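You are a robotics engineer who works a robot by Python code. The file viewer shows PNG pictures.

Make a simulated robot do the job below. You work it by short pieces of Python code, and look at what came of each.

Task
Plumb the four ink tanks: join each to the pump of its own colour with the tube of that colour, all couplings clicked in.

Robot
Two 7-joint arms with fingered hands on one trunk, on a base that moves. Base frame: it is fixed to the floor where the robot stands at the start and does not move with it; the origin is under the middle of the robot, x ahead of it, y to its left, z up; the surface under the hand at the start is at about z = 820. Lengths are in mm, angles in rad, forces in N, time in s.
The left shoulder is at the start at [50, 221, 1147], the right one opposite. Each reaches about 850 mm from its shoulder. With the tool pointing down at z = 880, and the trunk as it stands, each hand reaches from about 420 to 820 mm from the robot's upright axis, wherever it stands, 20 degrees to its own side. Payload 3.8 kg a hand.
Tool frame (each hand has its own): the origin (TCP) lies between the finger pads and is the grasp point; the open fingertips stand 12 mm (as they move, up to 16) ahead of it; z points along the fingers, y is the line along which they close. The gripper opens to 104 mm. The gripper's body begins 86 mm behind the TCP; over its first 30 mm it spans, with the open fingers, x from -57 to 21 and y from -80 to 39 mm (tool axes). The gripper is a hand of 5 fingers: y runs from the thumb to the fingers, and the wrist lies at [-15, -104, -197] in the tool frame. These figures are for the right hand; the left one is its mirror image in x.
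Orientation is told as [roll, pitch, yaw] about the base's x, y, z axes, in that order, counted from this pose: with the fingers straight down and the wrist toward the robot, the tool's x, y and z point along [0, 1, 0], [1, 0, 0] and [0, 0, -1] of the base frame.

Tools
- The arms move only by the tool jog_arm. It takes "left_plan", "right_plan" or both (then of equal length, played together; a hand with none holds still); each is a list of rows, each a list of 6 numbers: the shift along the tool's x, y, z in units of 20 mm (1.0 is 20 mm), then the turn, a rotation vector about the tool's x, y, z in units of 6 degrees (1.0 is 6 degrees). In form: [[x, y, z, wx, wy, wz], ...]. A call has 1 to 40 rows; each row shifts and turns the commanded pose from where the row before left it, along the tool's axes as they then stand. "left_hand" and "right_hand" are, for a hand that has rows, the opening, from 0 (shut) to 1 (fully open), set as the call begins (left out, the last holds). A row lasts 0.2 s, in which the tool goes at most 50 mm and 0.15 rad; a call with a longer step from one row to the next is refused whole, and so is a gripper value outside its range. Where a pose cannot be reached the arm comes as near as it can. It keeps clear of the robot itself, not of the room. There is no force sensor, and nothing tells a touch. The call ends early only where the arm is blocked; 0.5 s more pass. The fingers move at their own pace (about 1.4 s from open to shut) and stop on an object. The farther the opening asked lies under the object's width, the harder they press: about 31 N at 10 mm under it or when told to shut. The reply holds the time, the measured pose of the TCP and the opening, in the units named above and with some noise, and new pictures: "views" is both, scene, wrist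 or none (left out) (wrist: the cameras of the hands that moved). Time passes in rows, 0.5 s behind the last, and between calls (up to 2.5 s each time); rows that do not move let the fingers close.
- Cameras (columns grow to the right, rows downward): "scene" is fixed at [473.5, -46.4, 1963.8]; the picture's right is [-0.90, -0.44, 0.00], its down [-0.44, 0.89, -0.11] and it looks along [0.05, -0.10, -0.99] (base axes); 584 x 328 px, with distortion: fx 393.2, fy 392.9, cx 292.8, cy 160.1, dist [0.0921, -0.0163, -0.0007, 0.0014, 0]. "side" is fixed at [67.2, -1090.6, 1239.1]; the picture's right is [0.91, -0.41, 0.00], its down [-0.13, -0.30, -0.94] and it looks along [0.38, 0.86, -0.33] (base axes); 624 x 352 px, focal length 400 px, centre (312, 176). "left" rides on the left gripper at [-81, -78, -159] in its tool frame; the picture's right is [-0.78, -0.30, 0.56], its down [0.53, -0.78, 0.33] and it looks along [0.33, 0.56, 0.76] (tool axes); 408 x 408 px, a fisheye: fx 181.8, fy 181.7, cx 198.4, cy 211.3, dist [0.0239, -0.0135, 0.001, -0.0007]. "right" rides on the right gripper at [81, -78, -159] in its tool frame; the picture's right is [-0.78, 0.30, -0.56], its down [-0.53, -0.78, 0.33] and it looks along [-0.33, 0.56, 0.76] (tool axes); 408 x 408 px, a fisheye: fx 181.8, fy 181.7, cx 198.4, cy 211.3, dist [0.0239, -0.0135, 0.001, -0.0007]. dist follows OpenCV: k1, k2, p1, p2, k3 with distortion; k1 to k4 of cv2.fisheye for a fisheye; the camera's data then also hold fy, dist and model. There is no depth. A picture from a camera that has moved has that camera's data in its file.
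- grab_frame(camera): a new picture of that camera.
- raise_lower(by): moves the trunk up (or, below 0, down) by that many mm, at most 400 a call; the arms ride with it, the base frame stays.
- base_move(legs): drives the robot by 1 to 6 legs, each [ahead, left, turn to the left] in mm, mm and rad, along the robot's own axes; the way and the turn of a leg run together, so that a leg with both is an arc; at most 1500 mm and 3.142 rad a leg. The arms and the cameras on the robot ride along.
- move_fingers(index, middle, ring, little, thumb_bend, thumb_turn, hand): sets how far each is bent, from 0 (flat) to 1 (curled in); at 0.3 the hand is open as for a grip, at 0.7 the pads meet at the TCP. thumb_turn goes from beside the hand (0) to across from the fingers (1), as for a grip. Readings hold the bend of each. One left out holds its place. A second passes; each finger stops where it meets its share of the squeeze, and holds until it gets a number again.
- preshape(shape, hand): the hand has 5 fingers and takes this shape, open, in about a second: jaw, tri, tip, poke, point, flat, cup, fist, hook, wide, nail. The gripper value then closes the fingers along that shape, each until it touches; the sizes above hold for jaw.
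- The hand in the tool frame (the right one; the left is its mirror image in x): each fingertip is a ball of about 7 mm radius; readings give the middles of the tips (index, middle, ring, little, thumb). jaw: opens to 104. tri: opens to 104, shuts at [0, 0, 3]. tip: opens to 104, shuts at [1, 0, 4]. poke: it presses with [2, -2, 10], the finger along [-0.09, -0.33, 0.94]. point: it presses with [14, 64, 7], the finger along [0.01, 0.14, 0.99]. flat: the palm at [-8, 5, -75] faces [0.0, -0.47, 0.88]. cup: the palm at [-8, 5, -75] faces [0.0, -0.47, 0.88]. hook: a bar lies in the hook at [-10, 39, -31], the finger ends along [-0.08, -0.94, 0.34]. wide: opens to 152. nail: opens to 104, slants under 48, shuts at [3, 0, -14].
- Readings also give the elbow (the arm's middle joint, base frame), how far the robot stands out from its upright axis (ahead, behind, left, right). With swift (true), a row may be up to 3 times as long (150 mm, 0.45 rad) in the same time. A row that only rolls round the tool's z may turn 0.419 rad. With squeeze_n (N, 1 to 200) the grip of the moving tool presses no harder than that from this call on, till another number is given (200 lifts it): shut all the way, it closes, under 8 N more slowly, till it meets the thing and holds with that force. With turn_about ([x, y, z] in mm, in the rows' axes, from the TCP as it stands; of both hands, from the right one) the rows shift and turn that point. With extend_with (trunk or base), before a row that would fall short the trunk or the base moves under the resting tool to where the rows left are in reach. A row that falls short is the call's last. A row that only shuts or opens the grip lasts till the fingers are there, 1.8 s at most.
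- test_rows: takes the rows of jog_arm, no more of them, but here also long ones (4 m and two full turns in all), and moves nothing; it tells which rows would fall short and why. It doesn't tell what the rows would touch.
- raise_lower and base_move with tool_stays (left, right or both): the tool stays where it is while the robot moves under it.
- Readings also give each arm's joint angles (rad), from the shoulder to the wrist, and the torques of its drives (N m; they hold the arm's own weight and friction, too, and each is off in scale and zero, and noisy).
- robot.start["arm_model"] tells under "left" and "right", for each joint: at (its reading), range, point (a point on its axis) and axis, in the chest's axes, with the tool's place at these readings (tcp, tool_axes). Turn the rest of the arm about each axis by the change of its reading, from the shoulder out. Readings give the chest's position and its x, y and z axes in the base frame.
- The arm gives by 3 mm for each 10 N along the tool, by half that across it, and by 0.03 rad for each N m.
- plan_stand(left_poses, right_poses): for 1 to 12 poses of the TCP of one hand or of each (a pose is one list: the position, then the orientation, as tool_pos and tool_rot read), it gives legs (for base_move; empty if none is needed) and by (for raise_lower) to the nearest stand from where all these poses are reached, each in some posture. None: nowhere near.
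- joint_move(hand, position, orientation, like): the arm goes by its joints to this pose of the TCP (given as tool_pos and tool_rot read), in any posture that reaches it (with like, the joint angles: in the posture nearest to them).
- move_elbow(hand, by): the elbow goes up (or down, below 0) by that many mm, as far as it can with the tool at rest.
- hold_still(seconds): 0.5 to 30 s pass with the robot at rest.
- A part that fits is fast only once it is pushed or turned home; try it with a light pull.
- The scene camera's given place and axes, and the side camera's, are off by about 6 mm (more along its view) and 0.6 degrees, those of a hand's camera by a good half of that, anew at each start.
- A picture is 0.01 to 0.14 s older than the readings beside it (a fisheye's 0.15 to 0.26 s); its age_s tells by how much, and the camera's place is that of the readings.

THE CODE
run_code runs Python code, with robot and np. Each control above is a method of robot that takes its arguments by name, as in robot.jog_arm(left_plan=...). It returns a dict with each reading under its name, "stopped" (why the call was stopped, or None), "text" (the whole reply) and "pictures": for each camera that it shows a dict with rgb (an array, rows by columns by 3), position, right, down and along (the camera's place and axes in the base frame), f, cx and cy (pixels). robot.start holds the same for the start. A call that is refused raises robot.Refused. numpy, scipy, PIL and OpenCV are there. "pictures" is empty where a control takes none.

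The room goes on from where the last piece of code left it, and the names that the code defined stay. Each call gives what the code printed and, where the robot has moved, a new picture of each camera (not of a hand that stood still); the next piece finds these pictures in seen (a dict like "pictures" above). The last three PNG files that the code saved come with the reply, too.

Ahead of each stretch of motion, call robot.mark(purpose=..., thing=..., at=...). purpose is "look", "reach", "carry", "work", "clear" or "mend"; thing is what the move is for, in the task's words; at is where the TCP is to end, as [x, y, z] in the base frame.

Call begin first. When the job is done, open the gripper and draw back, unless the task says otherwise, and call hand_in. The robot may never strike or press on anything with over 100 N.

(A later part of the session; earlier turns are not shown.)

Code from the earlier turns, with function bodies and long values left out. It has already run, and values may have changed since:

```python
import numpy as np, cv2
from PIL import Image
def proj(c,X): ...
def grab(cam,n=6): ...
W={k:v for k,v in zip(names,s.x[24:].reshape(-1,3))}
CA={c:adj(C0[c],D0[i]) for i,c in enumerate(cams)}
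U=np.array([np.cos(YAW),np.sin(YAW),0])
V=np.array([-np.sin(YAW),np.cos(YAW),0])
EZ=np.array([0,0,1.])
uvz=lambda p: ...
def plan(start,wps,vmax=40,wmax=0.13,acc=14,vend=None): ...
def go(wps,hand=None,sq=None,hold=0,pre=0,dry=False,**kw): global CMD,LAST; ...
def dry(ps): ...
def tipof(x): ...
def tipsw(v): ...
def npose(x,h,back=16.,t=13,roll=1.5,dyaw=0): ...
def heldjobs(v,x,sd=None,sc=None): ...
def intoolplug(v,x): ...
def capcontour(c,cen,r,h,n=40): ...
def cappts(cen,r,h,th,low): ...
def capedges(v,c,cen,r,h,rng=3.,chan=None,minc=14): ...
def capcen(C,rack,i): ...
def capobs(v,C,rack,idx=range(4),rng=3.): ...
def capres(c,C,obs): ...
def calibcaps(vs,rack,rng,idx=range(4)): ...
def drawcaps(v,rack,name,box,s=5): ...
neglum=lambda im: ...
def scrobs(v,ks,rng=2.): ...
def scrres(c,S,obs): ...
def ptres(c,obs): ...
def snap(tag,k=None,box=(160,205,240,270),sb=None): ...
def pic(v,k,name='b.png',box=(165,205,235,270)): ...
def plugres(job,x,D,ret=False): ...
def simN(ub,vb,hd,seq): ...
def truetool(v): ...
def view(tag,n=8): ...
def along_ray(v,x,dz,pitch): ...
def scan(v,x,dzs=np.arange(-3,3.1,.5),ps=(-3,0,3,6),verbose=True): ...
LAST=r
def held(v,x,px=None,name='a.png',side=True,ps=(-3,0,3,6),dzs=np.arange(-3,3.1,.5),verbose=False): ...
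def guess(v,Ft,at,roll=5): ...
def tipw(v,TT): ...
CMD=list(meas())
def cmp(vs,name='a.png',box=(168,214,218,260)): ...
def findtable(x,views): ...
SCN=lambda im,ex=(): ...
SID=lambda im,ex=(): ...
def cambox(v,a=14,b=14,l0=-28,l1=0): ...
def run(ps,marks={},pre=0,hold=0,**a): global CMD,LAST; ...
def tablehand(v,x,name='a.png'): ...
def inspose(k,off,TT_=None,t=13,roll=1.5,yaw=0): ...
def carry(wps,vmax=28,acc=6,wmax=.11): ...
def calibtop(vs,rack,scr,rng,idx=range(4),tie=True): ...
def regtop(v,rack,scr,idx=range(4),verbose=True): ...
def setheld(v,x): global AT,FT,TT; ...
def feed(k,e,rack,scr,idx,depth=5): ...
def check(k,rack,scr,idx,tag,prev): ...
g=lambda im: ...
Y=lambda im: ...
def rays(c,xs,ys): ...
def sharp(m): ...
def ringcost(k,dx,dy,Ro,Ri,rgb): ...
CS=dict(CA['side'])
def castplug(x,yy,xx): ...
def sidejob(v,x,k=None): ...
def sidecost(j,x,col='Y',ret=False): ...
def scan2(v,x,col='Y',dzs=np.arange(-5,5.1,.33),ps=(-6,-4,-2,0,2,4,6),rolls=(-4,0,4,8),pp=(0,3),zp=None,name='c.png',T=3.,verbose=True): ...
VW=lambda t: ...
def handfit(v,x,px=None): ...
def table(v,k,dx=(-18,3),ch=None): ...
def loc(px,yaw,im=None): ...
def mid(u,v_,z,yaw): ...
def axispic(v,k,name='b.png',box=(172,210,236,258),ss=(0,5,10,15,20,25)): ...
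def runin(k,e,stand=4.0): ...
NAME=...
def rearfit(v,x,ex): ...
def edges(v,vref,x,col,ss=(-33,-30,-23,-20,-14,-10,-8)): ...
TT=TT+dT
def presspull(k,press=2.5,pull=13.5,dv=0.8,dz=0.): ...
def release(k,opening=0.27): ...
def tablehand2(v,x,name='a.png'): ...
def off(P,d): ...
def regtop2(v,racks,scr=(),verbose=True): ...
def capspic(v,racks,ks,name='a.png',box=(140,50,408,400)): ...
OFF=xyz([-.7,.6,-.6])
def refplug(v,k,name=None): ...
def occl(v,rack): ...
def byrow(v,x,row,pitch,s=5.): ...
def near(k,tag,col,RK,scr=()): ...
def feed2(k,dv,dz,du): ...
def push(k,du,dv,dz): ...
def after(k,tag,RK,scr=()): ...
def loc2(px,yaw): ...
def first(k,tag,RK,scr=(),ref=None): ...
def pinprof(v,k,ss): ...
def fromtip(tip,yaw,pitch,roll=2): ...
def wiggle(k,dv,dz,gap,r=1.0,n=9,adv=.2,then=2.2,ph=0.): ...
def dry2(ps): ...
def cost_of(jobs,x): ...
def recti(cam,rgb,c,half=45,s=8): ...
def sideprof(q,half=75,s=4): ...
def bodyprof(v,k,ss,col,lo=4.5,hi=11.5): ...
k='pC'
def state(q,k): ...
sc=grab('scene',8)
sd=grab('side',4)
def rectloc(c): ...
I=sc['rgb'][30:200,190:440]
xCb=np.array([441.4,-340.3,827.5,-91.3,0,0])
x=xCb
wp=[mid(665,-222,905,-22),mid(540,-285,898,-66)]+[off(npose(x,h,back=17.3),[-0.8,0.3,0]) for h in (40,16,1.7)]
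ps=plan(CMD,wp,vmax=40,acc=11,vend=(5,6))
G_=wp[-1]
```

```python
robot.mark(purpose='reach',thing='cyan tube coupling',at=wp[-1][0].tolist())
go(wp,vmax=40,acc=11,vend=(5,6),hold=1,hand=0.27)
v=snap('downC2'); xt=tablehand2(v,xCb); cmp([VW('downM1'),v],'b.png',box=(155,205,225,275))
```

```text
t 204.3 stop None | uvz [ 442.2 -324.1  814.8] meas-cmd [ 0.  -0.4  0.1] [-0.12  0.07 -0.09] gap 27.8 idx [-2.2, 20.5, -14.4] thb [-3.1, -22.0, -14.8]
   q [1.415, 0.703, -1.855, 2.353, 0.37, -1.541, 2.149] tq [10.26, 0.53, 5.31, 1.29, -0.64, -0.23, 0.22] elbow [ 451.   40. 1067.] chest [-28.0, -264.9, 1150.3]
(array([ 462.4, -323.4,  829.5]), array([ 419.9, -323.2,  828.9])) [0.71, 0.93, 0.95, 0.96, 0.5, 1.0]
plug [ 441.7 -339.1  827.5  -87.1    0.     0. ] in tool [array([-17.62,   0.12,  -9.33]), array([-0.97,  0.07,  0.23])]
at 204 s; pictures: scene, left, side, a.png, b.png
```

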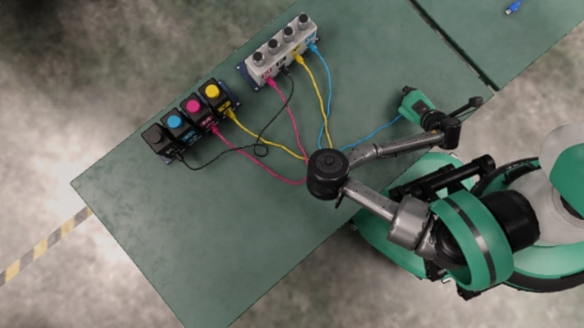

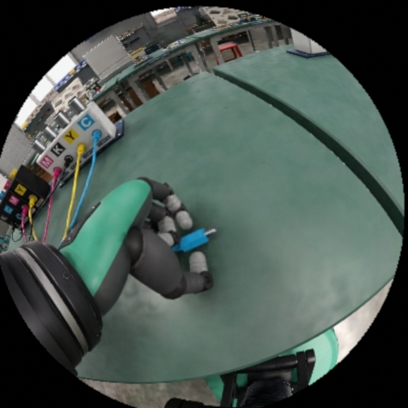

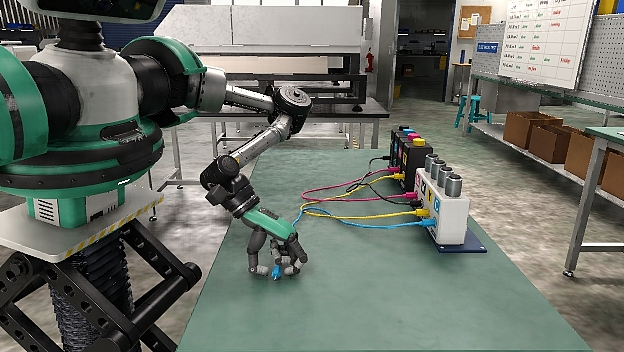

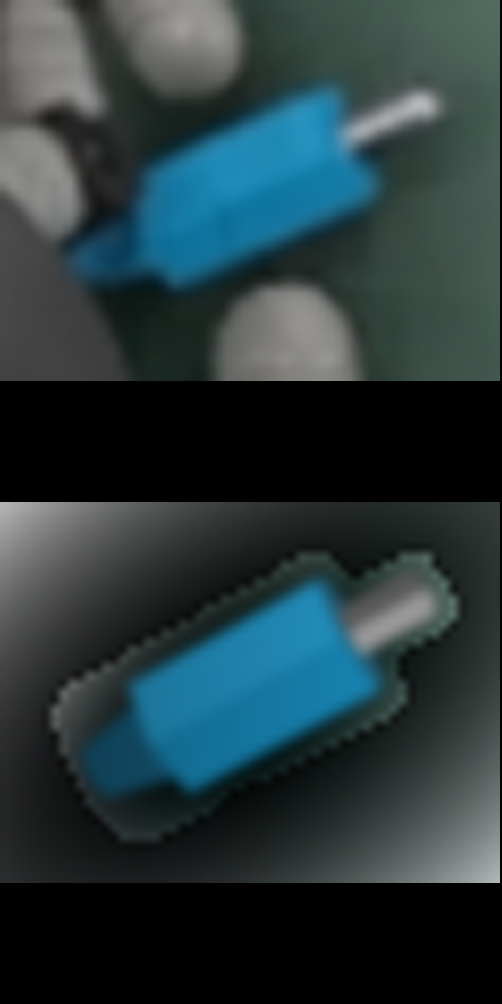

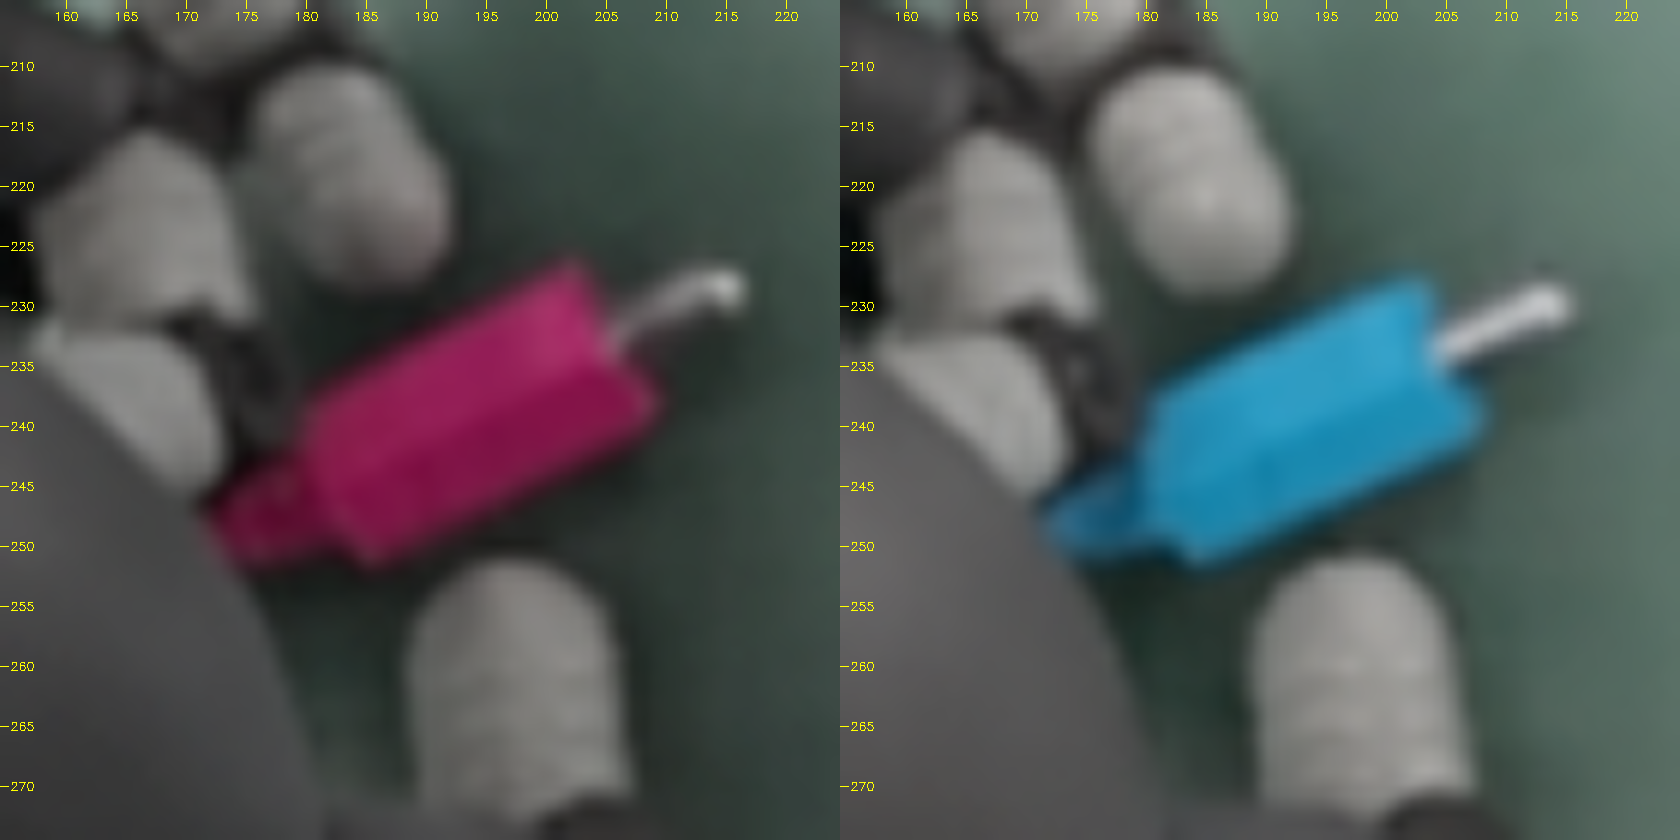

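```python
go([],hand=0.0,sq=5,hold=1)
v=snap('gripC2'); cmp([VW('gripC1'),v],'b.png',box=(155,205,225,275))
mids=[(468,-302,880,-82),(537,-195,975,-52),(575,-45,1045,-25),(592,115,1030,-10),(640,220,945,-3)]
wc=[(CMD[0]+16*EZ,CMD[1])]+[mid(*m_) for m_ in mids]+[inspose('tC',[-45,0,2]),inspose('tC',[-15,-1,0])]
ps=plan(CMD,wc,vmax=32,acc=6,wmax=.11); print(len(ps),dry(ps[1:]))
print(np.round([uvz(p_[0]) for p_ in ps]))
```

```text
t 205.8 stop None | uvz [ 442.4 -324.3  814.7] meas-cmd [ 0.3 -0.6  0. ] [-0.12  0.07 -0.09] gap 10.4 idx [-3.6, 10.8, -13.9] thb [-2.8, -15.6, -14.8]
   q [1.414, 0.702, -1.855, 2.351, 0.37, -1.539, 2.147] tq [10.14, 0.49, 4.56, 1.76, -0.6, -0.2, 0.16] elbow [ 451.   40. 1067.] chest [-28.2, -264.8, 1150.5]
(array([ 452.9, -324.8,  828.9]), array([ 426.5, -323.3,  828.9])) [0.74, 0.96, 0.98, 0.99, 0.5, 1.0]
33 ok
[[ 442. -324.  815.]
 [ 442. -324.  818.]
 [ 442. -324.  828.]
 [ 445. -322.  843.]
 [ 454. -314.  861.]
 [ 468. -301.  881.]
 [ 483. -285.  903.]
 [ 498. -265.  923.]
 [ 513. -243.  941.]
 [ 526. -220.  959.]
 [ 537. -195.  975.]
 [ 546. -169.  992.]
 [ 554. -143. 1009.]
 [ 561. -117. 1024.]
 [ 567.  -88. 1037.]
 [ 573.  -58. 1044.]
 [ 578.  -26. 1045.]
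 [ 581.    6. 1043.]
 [ 583.   37. 1041.]
 [ 586.   69. 1037.]
 [ 589.  100. 1033.]
 [ 595.  130. 1025.]
 [ 604.  158. 1011.]
 [ 613.  182.  993.]
 [ 624.  203.  972.]
 [ 638.  219.  948.]
 [ 652.  227.  921.]
 [ 666.  233.  893.]
 [ 681.  236.  870.]
 [ 700.  238.  860.]
 [ 715.  237.  858.]
 [ 725.  237.  858.]
 [ 728.  237.  858.]]
at 206 s; pictures: scene, left, side, b.png
```

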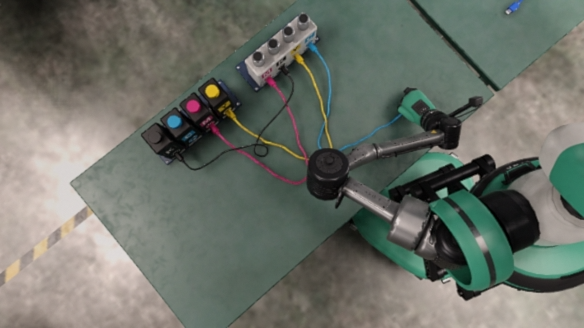

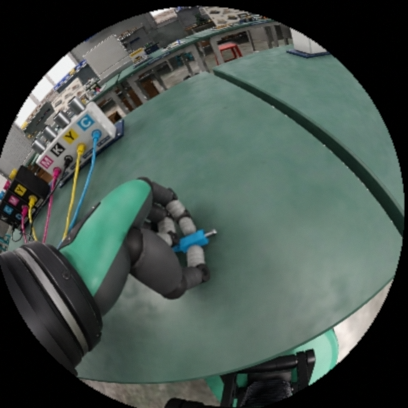

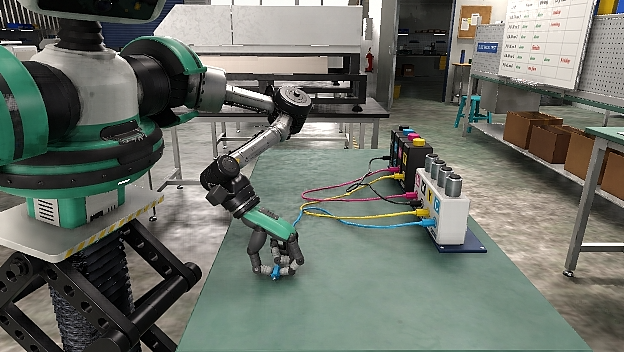

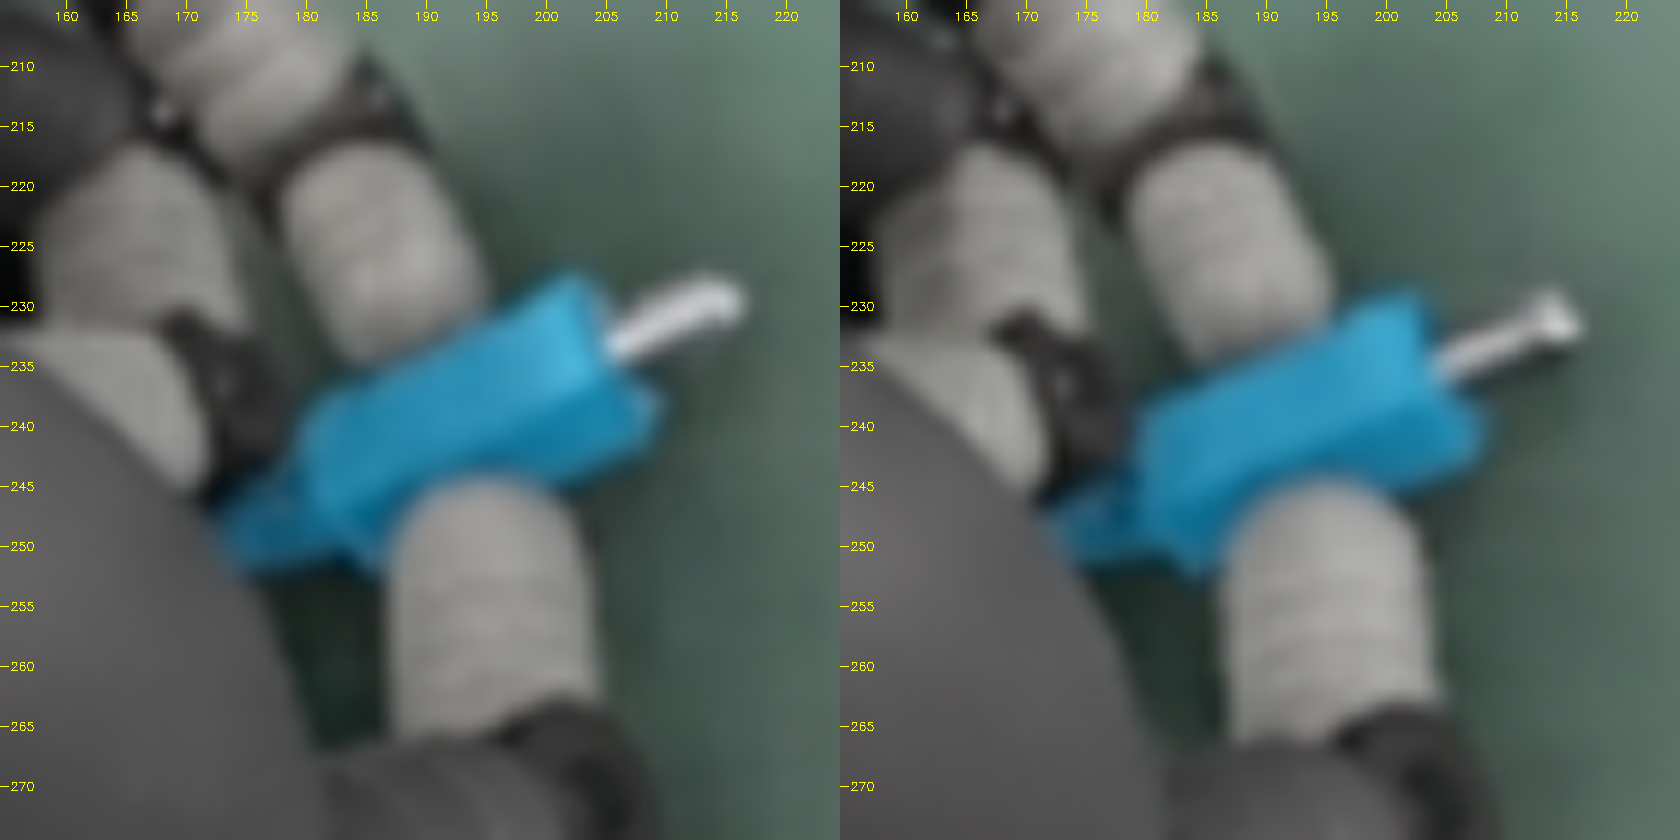

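```python
k='tC'
robot.mark(purpose='carry',thing=NAME[k],at=ps[-1][0].tolist())
run(ps,hold=3,left_hand=0.0,squeeze_n=10)
RK=[('t',(0,1,2,3))]
v,x=first(k,'neartC',RK)
```

```text
t 212.9 stop None | uvz [729.  235.5 855.9] meas-cmd [ 0.5 -1.1 -2.1] [-0.24 -0.06 -0.29] gap 6.8 idx [-4.3, 10.0, -13.3] thb [-3.4, -14.2, -15.5]
   q [1.913, 1.302, -2.145, 1.306, 0.993, -1.286, 2.138] tq [10.24, -2.44, 5.35, -2.74, -0.78, -0.19, 0.2] elbow [ 359.  178. 1152.] chest [-28.1, -264.8, 1150.4]
(array([730.2, 245.5, 869.9]), array([728.7, 221.3, 871.3])) [0.74, 1.0, 1.0, 1.0, 0.5, 1.0]
neartC caps 86 0.2 dv [-0.54  1.37 -1.2 ] [0.01 0.   0.01] true-cmd [-0.07  0.58 -3.35]
[744.4 234.3 866.1   1.8   0.7   1.6] tip-socket at this z [-16.29  -1.39  -2.26] nominal [-15.07  -0.53  -3.38]
socket px [394.38 162.79]
    [372 373 374 375 376 377 378 379 380 381 382 383 384 385 386 387 388 389 390 391 392 393 394 395 396]
158 [ 96   0   0   7  18  16  24  18  16  18  27  32   0   1   1   1   1   1   0  69   0  22  14  13  18]
159 [  0   0  87 113 181  89  33  38  39  35  25  28   1   0   0   0   0   0   0  48   0  19  67 126   7]
160 [121 177 144 138 145  84  29  33  32  34  39   8 112 169 167 169 188  76  31  24   0  48  94  55   1]
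161 [159 122 132 120 119  88  48  27  36  36  27   4  76 169 171 162 184  59  53  45   0  32  22  61   4]
162 [135 123 134 121 130 111 196  22  26  39  34  17  16  37 125 162 181  32  11  23   0  33  63  82   1]
163 [151 148 157 147 123 110  31  15  29  34  24  13  28  29  22 102 147  29  60  27   0  49  20  80   2]
164 [ 95  73  50  34  44  42  37  28  28  35  34  33  31  23  63  38  45  18  65  16   0  36  50  26   2]
165 [ 66  91 119  74  84  51  48  41  25  19  14   2   0   5  96 165 110  59  40  70   0  39  87  33   0]
166 [160 154 155 158 157 178  73  31   0   0   0  47  82  77 141  87   9  79  54  27   5   7  83  33   3]
167 [142 140 143 143 147 154 153 161 113 153 175 168 142 160 145 155   7  45 137 148 139 116  61  96  92]
socket px [394.38 162.79]
    [372 373 374 375 376 377 378 379 380 381 382 383 384 385 386 387 388 389 390 391 392 393 394 395 396]
158 [147 150 150 152 154 153 153 149 139 140 141 143 146 153 152 153 168 101  57  77   1  36  24  23  28]
159 [154 156 155 150 150 149 150 152 149 145 145 146 149 149 149 149 167  45  56  78   0  32  84 164  15]
160 [140 143 147 149 153 155 156 153 150 146 147 147 144 148 149 153 178  56  30  36   1  71 120  78   5]
161 [144 144 142 141 144 147 149 148 147 148 148 148 146 147 148 152 175  54 102  80   0  42  32  59  10]
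162 [145 144 143 142 142 141 145 146 147 151 152 151 149 150 146 144 164  76   7  30   0  44  89 110   4]
163 [152 154 155 155 157 156 151 148 147 147 146 146 147 145 145 146 164  85  92  30   0  64  19 111   2]
164 [146 152 154 153 151 151 155 154 152 152 153 149 146 146 147 149 175  74  98  13   0  49  81  34   4]
165 [148 149 149 147 145 145 146 147 150 151 149 151 148 144 145 138 114  87  63 118   0  47  78  39   0]
166 [151 153 154 154 154 155 154 153 147 148 147 146 143 142 155  80   1  94 112  77  10  23 101  66   0]
167 [148 148 149 149 151 151 153 149 148 150 149 145 142 142 148 154   2  27  81  99   0  23  80  27   0]
at 213 s; pictures: scene, left, side, a.png, b.png, c.png
```

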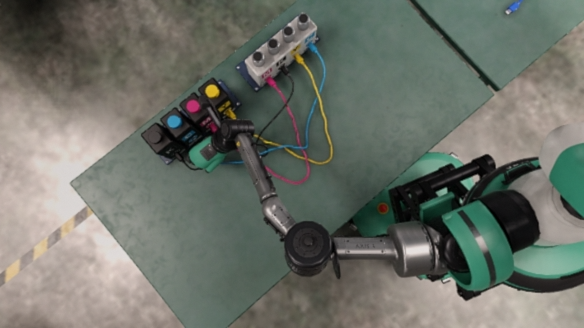

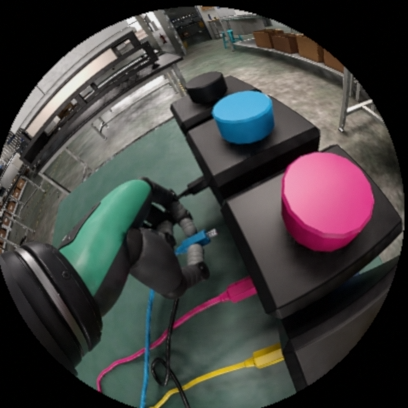

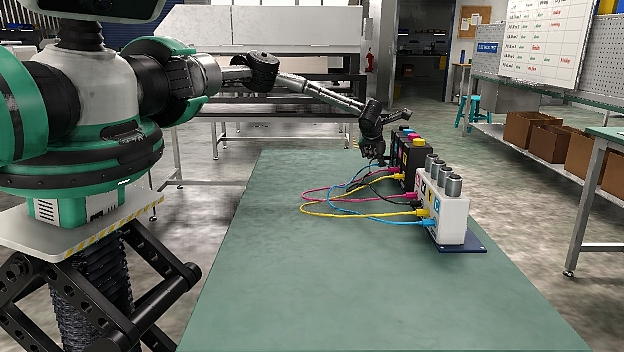

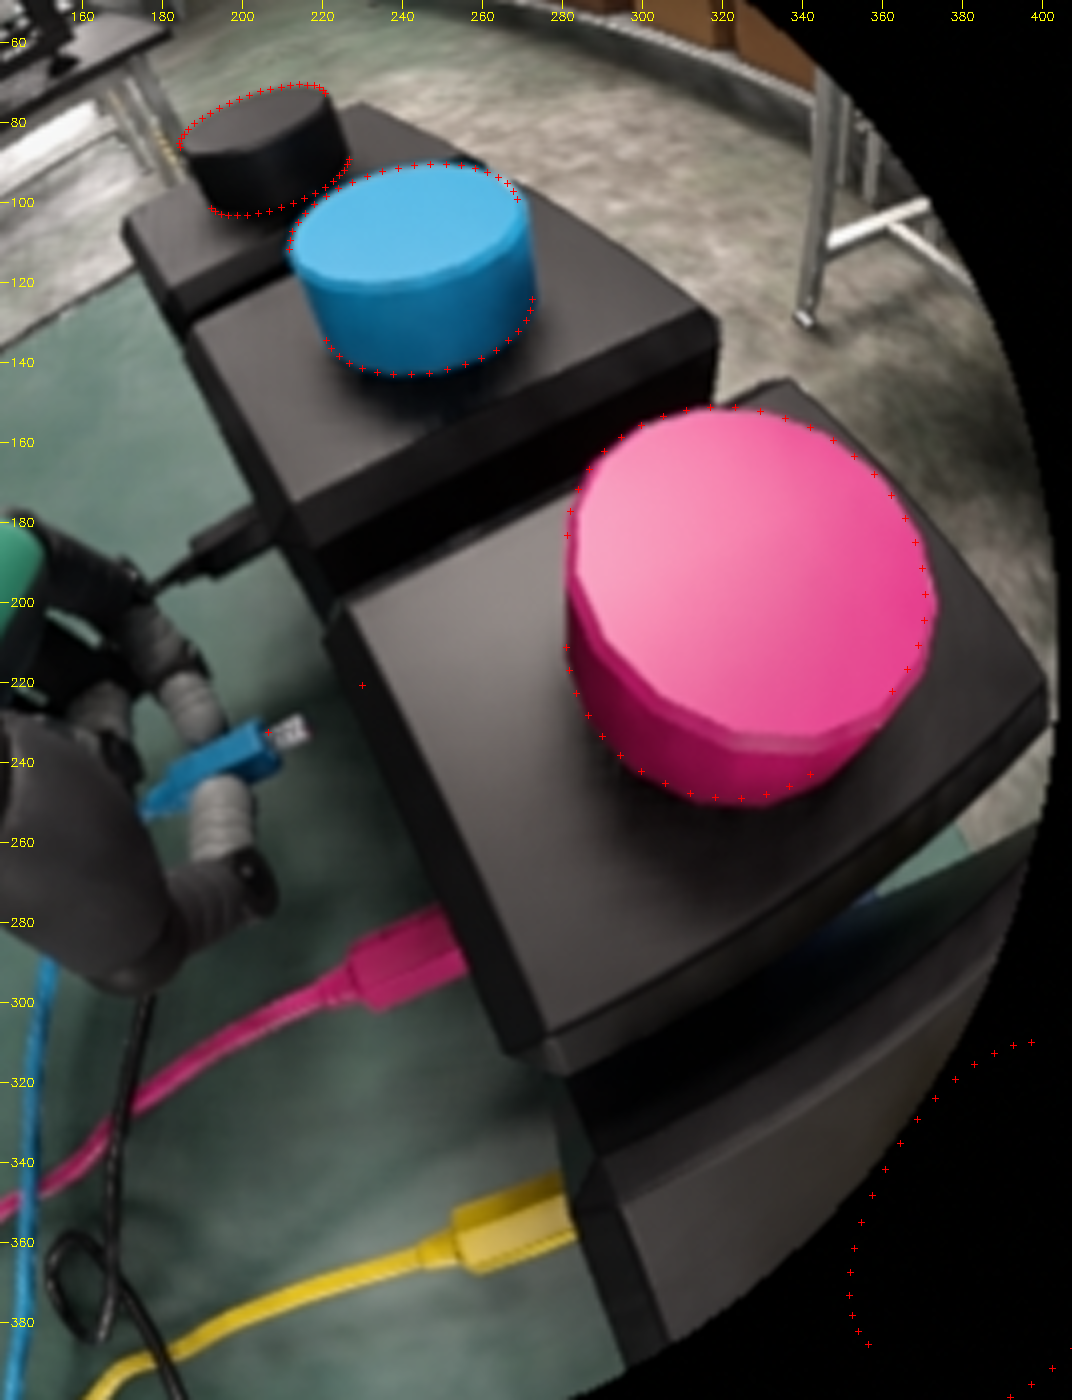

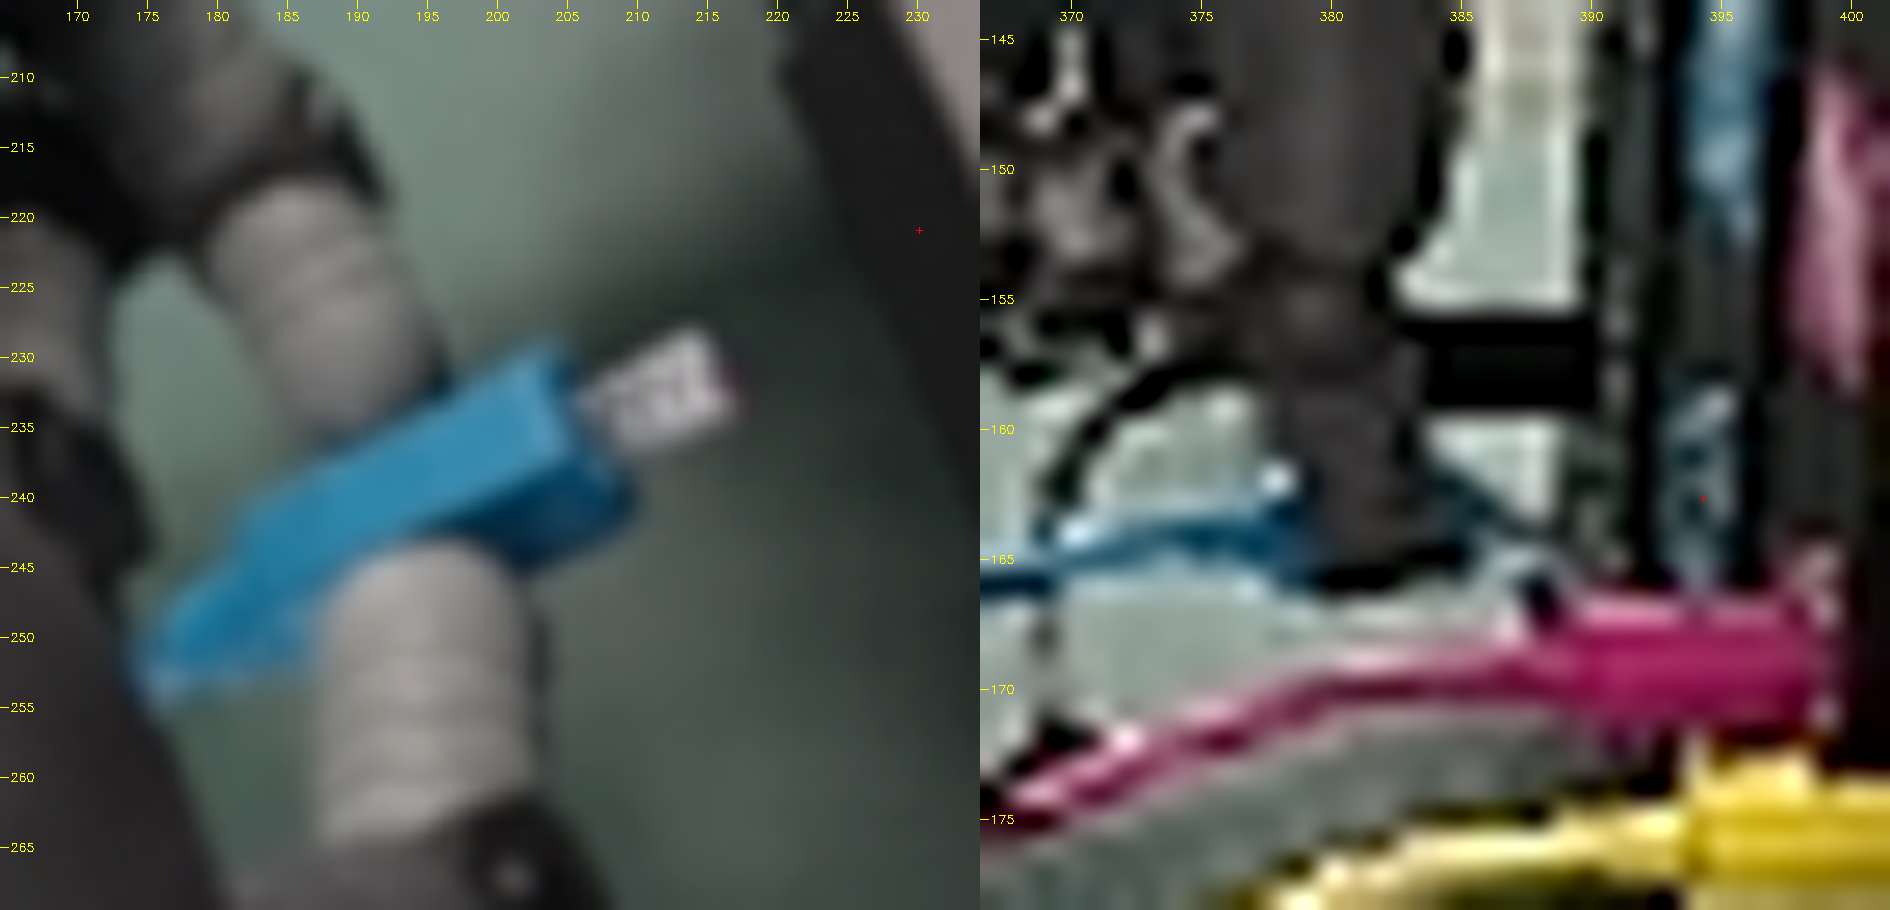

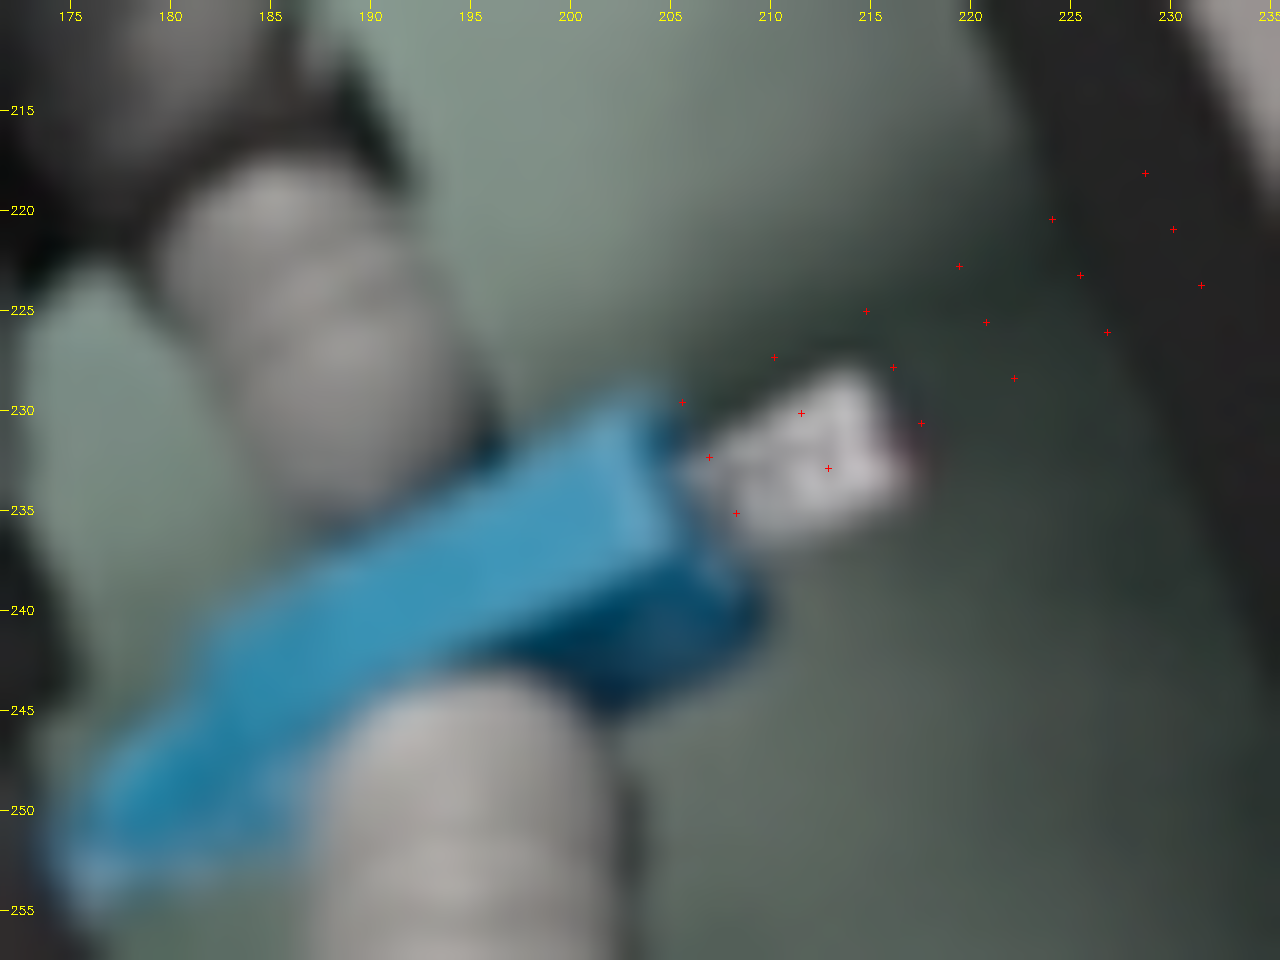

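```python
RK=[('t',(1,2,3))]; regtop2(v,RK)
for k_,col in (('tY','Y'),('tM','M'),('tK','K')): bodyprof(v,k_,[-13,-16,-19,-22],col)
pinprof(v,k,[-23,-21.5,-20,-18.5,-17.5])
x=handfit(v,x); print(x.round(1),(tipof(x)-uvz(W[k])).round(2))
bodyprof(v,k,[-29,-31,-33],'C',lo=2,hi=12.5)
print([proj(CS,W[k]+s_*U).round(2) for s_ in (0,-16.3,-26.3,-51.6,-56,-61)])
print('dz,dv px', proj(CS,W[k]+EZ)-proj(CS,W[k]),proj(CS,W[k]+V)-proj(CS,W[k]))
table(v,k,dx=(-26,0),ch=0); table(v,k,dx=(-26,0),ch=2)
q=VW('neartK'); print(q['tag']); bodyprof(q,'tM',[-13,-16,-19,-22],'M')
q=VW('near2tKb'); print(q['tag']); bodyprof(q,'tM',[-13,-16,-19,-22],'M')
q=VW('near5tM'); print(q['tag']); bodyprof(q,'tY',[-13,-16,-19,-22],'Y')
q=VW('near2tMb'); print(q['tag']); bodyprof(q,'tY',[-13,-16,-19,-22],'Y')
```

```text
neartC caps 86 0.2 dv [-0.54  1.38 -1.2 ] [0.01 0.   0.01] true-cmd [-0.07  0.59 -3.35]
tY e [ 0.97 -0.26] [[-13.0, 6.94, -8.5, -0.78], [-16.0, 6.97, -8.43, -0.73], [-19.0, 6.98, -8.39, -0.71], [-22.0, 6.98, -8.35, -0.69]]
tM e [0.99 0.13] [[-13.0, 6.83, -8.78, -0.98], [-16.0, 6.68, -8.84, -1.08], [-19.0, 6.69, -8.96, -1.13], [-22.0, 6.61, -8.95, -1.17]]
tK e [0.73 0.68] [[-13.0, 6.43, -8.32, -0.95], [-16.0, 6.01, -8.38, -1.19], [-19.0, 6.15, -8.42, -1.14], [-22.0, 5.97, -8.49, -1.26]]
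[[-23.     1.39  -4.98  -1.8    1.62  -4.95  -1.67]
 [-21.5    1.41  -4.89  -1.74   1.83  -5.2   -1.68]
 [-20.     1.42  -4.99  -1.79   2.45  -4.9   -1.22]
 [-18.5    1.42  -4.89  -1.73   1.42  -5.05  -1.81]
 [-17.5    1.44  -5.03  -1.8    1.99  -5.    -1.51]]
[744.4 234.3 866.1   1.8   0.7   1.6] [-16.29  -1.39  -2.26]
tC e [0.88 0.47] [[-29.0, 4.37, -9.37, -2.5], [-31.0, 4.11, -3.59, 0.26], [-33.0, 4.03, -3.64, 0.2]]
[array([394.38, 162.79]), array([389.22, 162.77]), array([386.05, 162.75]), array([378.04, 162.71]), array([376.65, 162.71]), array([375.06, 162.7 ])]
dz,dv px [ 0.023 -0.303] [-0.063 -0.093]
socket px [394.38 162.79]
    [368 369 370 371 372 373 374 375 376 377 378 379 380 381 382 383 384 385 386 387 388 389 390 391 392 393]
158 [  0   0  64  91  92   0   0   4  16  15  25  19  17  19  28  33   0   0   0   0   0   0   0  68   0  17]
159 [107 178 183  91   0   0  81 106 175  86  33  39  40  36  26  28   0   0   0   0   0   0   0  46   0  11]
160 [135 142  84   0 114 168 135 128 136  78  27  34  33  35  40   7 107 162 159 161 180  70  27  20   0  39]
161 [137 142  23  71 150 111 121 109 107  77  41  25  37  37  28   2  69 158 159 151 175  52  47  41   0  22]
162 [146  42   4 156 124 111 121 106 113  92 182  16  26  40  35  16   9  24 112 152 174  26   6  18   0  24]
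163 [151  60  39 145 133 128 136 124  97  82   9   6  28  35  25  12  23  16  10  94 142  26  56  23   0  40]
164 [145  20 185 137  65  42  19   2   9   8   9  14  25  36  35  32  26  12  51  29  39  15  62  13   0  26]
165 [112  71  46  33  33  59  89  44  53  19  20  24  19  18  14   1   0   0  84 154 102  56  40  72   0  31]
166 [  0   0  99 144 138 133 135 139 137 156  51  13   0   0   0  42  75  67 131  78   6  84  69  47  17  18]
167 [152  76 128 137 130 128 131 131 135 140 138 147 103 147 169 162 138 156 145 160  20  73 180 199 191 162]
socket px [394.38 162.79]
    [368 369 370 371 372 373 374 375 376 377 378 379 380 381 382 383 384 385 386 387 388 389 390 391 392 393]
158 [  0   2  67  94  94   0   0   5  16  14  23  17  15  17  26  32   0   1   0   0   0   0   0  68   0  23]
159 [112 183 187  94   0   0  84 109 178  87  32  37  38  35  25  28   0   0   0   0   0   0   0  47   0  23]
160 [142 149  88   0 118 173 140 133 141  82  29  33  31  34  39   8 111 167 164 165 184  74  30  22   0  55]
161 [144 146  26  74 155 117 128 116 117  88  51  28  36  35  27   4  78 171 170 159 181  57  51  44   0  38]
162 [152  46   8 162 132 121 133 123 136 121 208  28  27  38  34  18  20  43 129 161 178  29   9  22   0  38]
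163 [161  72  55 167 158 157 169 163 144 135  53  27  31  34  23  12  33  39  31 104 146  27  57  26   0  54]
164 [174  56 230 189 121  99  78  63  76  77  66  45  33  35  33  32  35  34  73  43  47  18  62  14   0  42]
165 [161 127 107  95  94 118 145 100 112  81  78  61  33  19  13   1   0  11 104 171 116  62  38  69   0  47]
166 [ 30  36 138 180 172 164 163 167 167 192  92  46   0   0   0  45  82  79 145  91  16  84  55  27   0  14]
167 [170  90 140 148 141 138 141 140 145 154 157 166 113 151 171 164 139 158 144 156  11  50 141 151 144 123]
neartK
tM e [ 0.97 -0.25] [[-13.0, 7.93, -7.65, 0.14], [-16.0, 7.92, -7.62, 0.15], [-19.0, 7.88, -7.63, 0.13], [-22.0, 7.91, -7.62, 0.15]]
near2tKb
tM e [ 0.96 -0.27] [[-13.0, 8.16, -6.56, 0.8], [-16.0, 8.02, -7.08, 0.47], [-19.0, 7.99, -7.27, 0.36], [-22.0, 7.98, -7.17, 0.4]]
near5tM
tY e [0.99 0.11] [[-13.0, 10.79, -9.11, 0.84], [-16.0, 10.77, -4.88, 2.94], [-19.0, 11.19, -8.24, 1.48], [-22.0, 7.92, -7.82, 0.05]]
near2tMb
tY e [0.99 0.13] [[-13.0, 7.19, -9.36, -1.09], [-16.0, 9.42, -9.1, 0.16], [-19.0, 7.16, -7.72, -0.28], [-22.0, 7.74, -7.83, -0.05]]
at 213 s; pictures: none, as the robot has not moved
```

```python
RK=[('t',(2,3))]; regtop2(v,RK)
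for k_,col in (('tY','Y'),('tM','M'),('tK','K')): bodyprof(v,k_,[-13,-16,-19,-22],col)
pinprof(v,k,[-23,-21.5,-20,-18.5,-17.5])
x=handfit(v,x); print(x.round(1),(tipof(x)-uvz(W[k])).round(2))
for t_ in ('neartK','near2tK','near2tKb','fedtK','near5tM','fedtM'): q=VW(t_); print(t_,uvz(q['dv'][:3]).round(2))
print(uvz(OFF))
```

```text
neartC caps 58 0.18 dv [-0.61  1.36 -1.15] [ 0.  0. -0.] true-cmd [-0.13  0.56 -3.31]
tY e [ 0.97 -0.26] [[-13.0, 6.9, -8.55, -0.83], [-16.0, 6.93, -8.48, -0.77], [-19.0, 6.94, -8.44, -0.75], [-22.0, 6.93, -8.4, -0.73]]
tM e [0.99 0.13] [[-13.0, 6.81, -8.81, -1.0], [-16.0, 6.66, -8.87, -1.1], [-19.0, 6.66, -8.98, -1.16], [-22.0, 6.6, -8.97, -1.19]]
tK e [0.73 0.68] [[-13.0, 6.44, -8.32, -0.94], [-16.0, 6.01, -8.38, -1.19], [-19.0, 6.15, -8.43, -1.14], [-22.0, 5.97, -8.49, -1.26]]
[[-23.     1.39  -4.99  -1.8    1.6   -4.95  -1.68]
 [-21.5    1.41  -4.89  -1.74   1.85  -5.19  -1.67]
 [-20.     1.42  -4.99  -1.79   2.47  -4.9   -1.22]
 [-18.5    1.42  -4.9   -1.74   1.47  -5.06  -1.79]
 [-17.5    1.44  -5.04  -1.8    1.98  -5.    -1.51]]
[744.3 234.3 866.1   2.3   0.7   1.6] [-16.38  -1.29  -2.26]
neartK [-1.53  1.1  -1.3 ]
near2tK [-0.82  0.58 -0.65]
near2tKb [-0.86  0.59 -0.63]
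fedtK [-2.48  0.21 -1.07]
near5tM [-0.75  1.89 -1.02]
fedtM [-1.31  1.19 -1.77]
[-0.7  0.6 -0.6]
at 213 s; pictures: none, as the robot has not moved
```

```python
xh=fromtip(uvz(W[k])+[-16.4,-0.5,-2.8],0.8,3.0); setheld(v,xh); w=v; xw=xh.copy(); e=uvz(W[k])+[0,-0.68,0]-tipw(v,TT); print(e)
runin(k,e,3.5); v=near(k,'near2tC','C',RK)
for k_,col in (('tY','Y'),('tM','M'),('tK','K')): bodyprof(v,k_,[-16,-19,-22],col)
table(v,k,dx=(-20,3),ch=0)
```

```text
TT [-27.75  -1.32  -5.  ] AT [-0.985  0.021  0.173]
[16.4  -0.18  2.8 ]
t 214.4 stop None | uvz [741.4 235.6 858.3] meas-cmd [ 0.  -0.9 -2.5] [-0.24 -0.06 -0.29] gap 6.8 idx [-4.3, 10.0, -13.3] thb [-3.4, -14.2, -15.5]
   q [1.895, 1.258, -2.133, 1.241, 1.019, -1.274, 2.115] tq [10.59, -2.73, 4.62, -3.61, -0.88, -0.2, 0.3] elbow [ 374.  172. 1154.] chest [-28.0, -264.8, 1150.4]
(array([743. , 245.3, 872.6]), array([741.5, 221.1, 874. ])) [0.74, 1.0, 1.0, 1.0, 0.5, 1.0]
near2tC caps 54 0.21 dv [-1.4   1.61 -0.67] [0.01 0.01 0.  ] true-cmd [-1.05  0.82 -2.92]
tip-socket [-4.44 -0.41  0.43]
rows: tip 162.69 pin 162.77 rear 163.26 cone 163.36
edge shifts [-0.08 -0.05 -0.13 -0.08 -0.05 -0.06 -0.07] [-0.07 -0.07] [ 0.03 -0.04 -0.06 -0.03 -0.07]
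socket px [394.38 162.79]
    [375 376 377 378 379 380 381 382 383 384 385 386 387 388 389 390 391 392 393 394 395 396]
158 [  0   0   0   0  52   0   2  31  34  40  36  27  32  12   0   0  50   0  21  13  10  16]
159 [129 188 184 181 175 158  48  26  37  36  37  40  21   5   0   0  33   0  20  51 107   7]
160 [149 131 135 133 151 152  72   6  32  41  38  30  21  28  44  39  21   0  36  72  40   0]
161 [132 123 129 130 150 157 125 163  25  37  45  38  25  20  22  41  20   0  13  17  61   6]
162 [130 140 136 142 113 110  24  42  21  34  32  26  14  25   6  50 159 168  78  39  54   4]
163 [176 117  89  83  62  77  77  50  23  44  35  45  42  49  10   5   5   2   3  19  60   3]
164 [ 22  20  60  56  68  26  25  61  48  30  24  19  12   7  19  46  24   0  33  42  25   4]
165 [172 165 159 161 165 170 189  33  33   0   0   0   0  11  26  22  47   0  32  69  28   0]
166 [153 149 149 150 148 147 148 164 175  70 111 177 105  31  42  36  20   9  10  53  22   4]
167 [149 148 150 138 142 146 143 148 135 141 138 152 147   6  50 122 102 107  69  68  92  82]
tY e [ 0.97 -0.26] [[-16.0, 7.13, -8.54, -0.7], [-19.0, 7.01, -8.36, -0.67], [-22.0, 6.9, -8.22, -0.66]]
tM e [0.99 0.13] [[-16.0, 6.69, -8.39, -0.85], [-19.0, 6.95, -8.64, -0.85], [-22.0, 6.89, -8.85, -0.98]]
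tK e [0.74 0.67] [[-16.0, 8.36, -8.45, -0.05], [-19.0, 6.06, -9.65, -1.79], [-22.0, 6.01, -8.59, -1.29]]
socket px [394.38 162.79]
    [374 375 376 377 378 379 380 381 382 383 384 385 386 387 388 389 390 391 392 393 394 395 396]
158 [ 22   0   0   0   0  46   0   0  31  36  42  38  29  33  13   0   0  48   0  17   9   6  14]
159 [ 84 121 180 176 172 166 150  42  24  38  38  39  42  22   5   0   0  30   0  14  43 101   5]
160 [147 138 120 124 122 140 141  61   0  30  42  40  32  22  26  40  34  18   0  29  62  32   0]
161 [116 119 110 115 116 137 141 106 147  19  37  47  40  26  18  16  35  16   0   6   7  53   2]
162 [110 113 121 114 119  89  85   0  19  11  34  34  28  16  23   0  45 155 164  72  31  47   0]
163 [194 153  91  58  50  28  43  43  22  10  42  37  47  43  48   5   0   1   0   0  11  54   0]
164 [  3   0   0  33  27  38   0   0  33  32  25  25  20  13   5  14  41  21   0  26  33  18   1]
165 [135 156 148 142 143 148 152 169  12  17   0   0   0   0   9  24  22  49   0  29  64  25   0]
166 [139 143 138 138 139 137 135 135 150 162  61 104 171 102  31  49  51  42  27  27  66  38  13]
167 [132 139 138 139 127 131 135 134 139 127 134 134 151 153  18  79 165 155 161 119 113 138 130]
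at 214 s; pictures: scene, left, side, b.png, a.png
```

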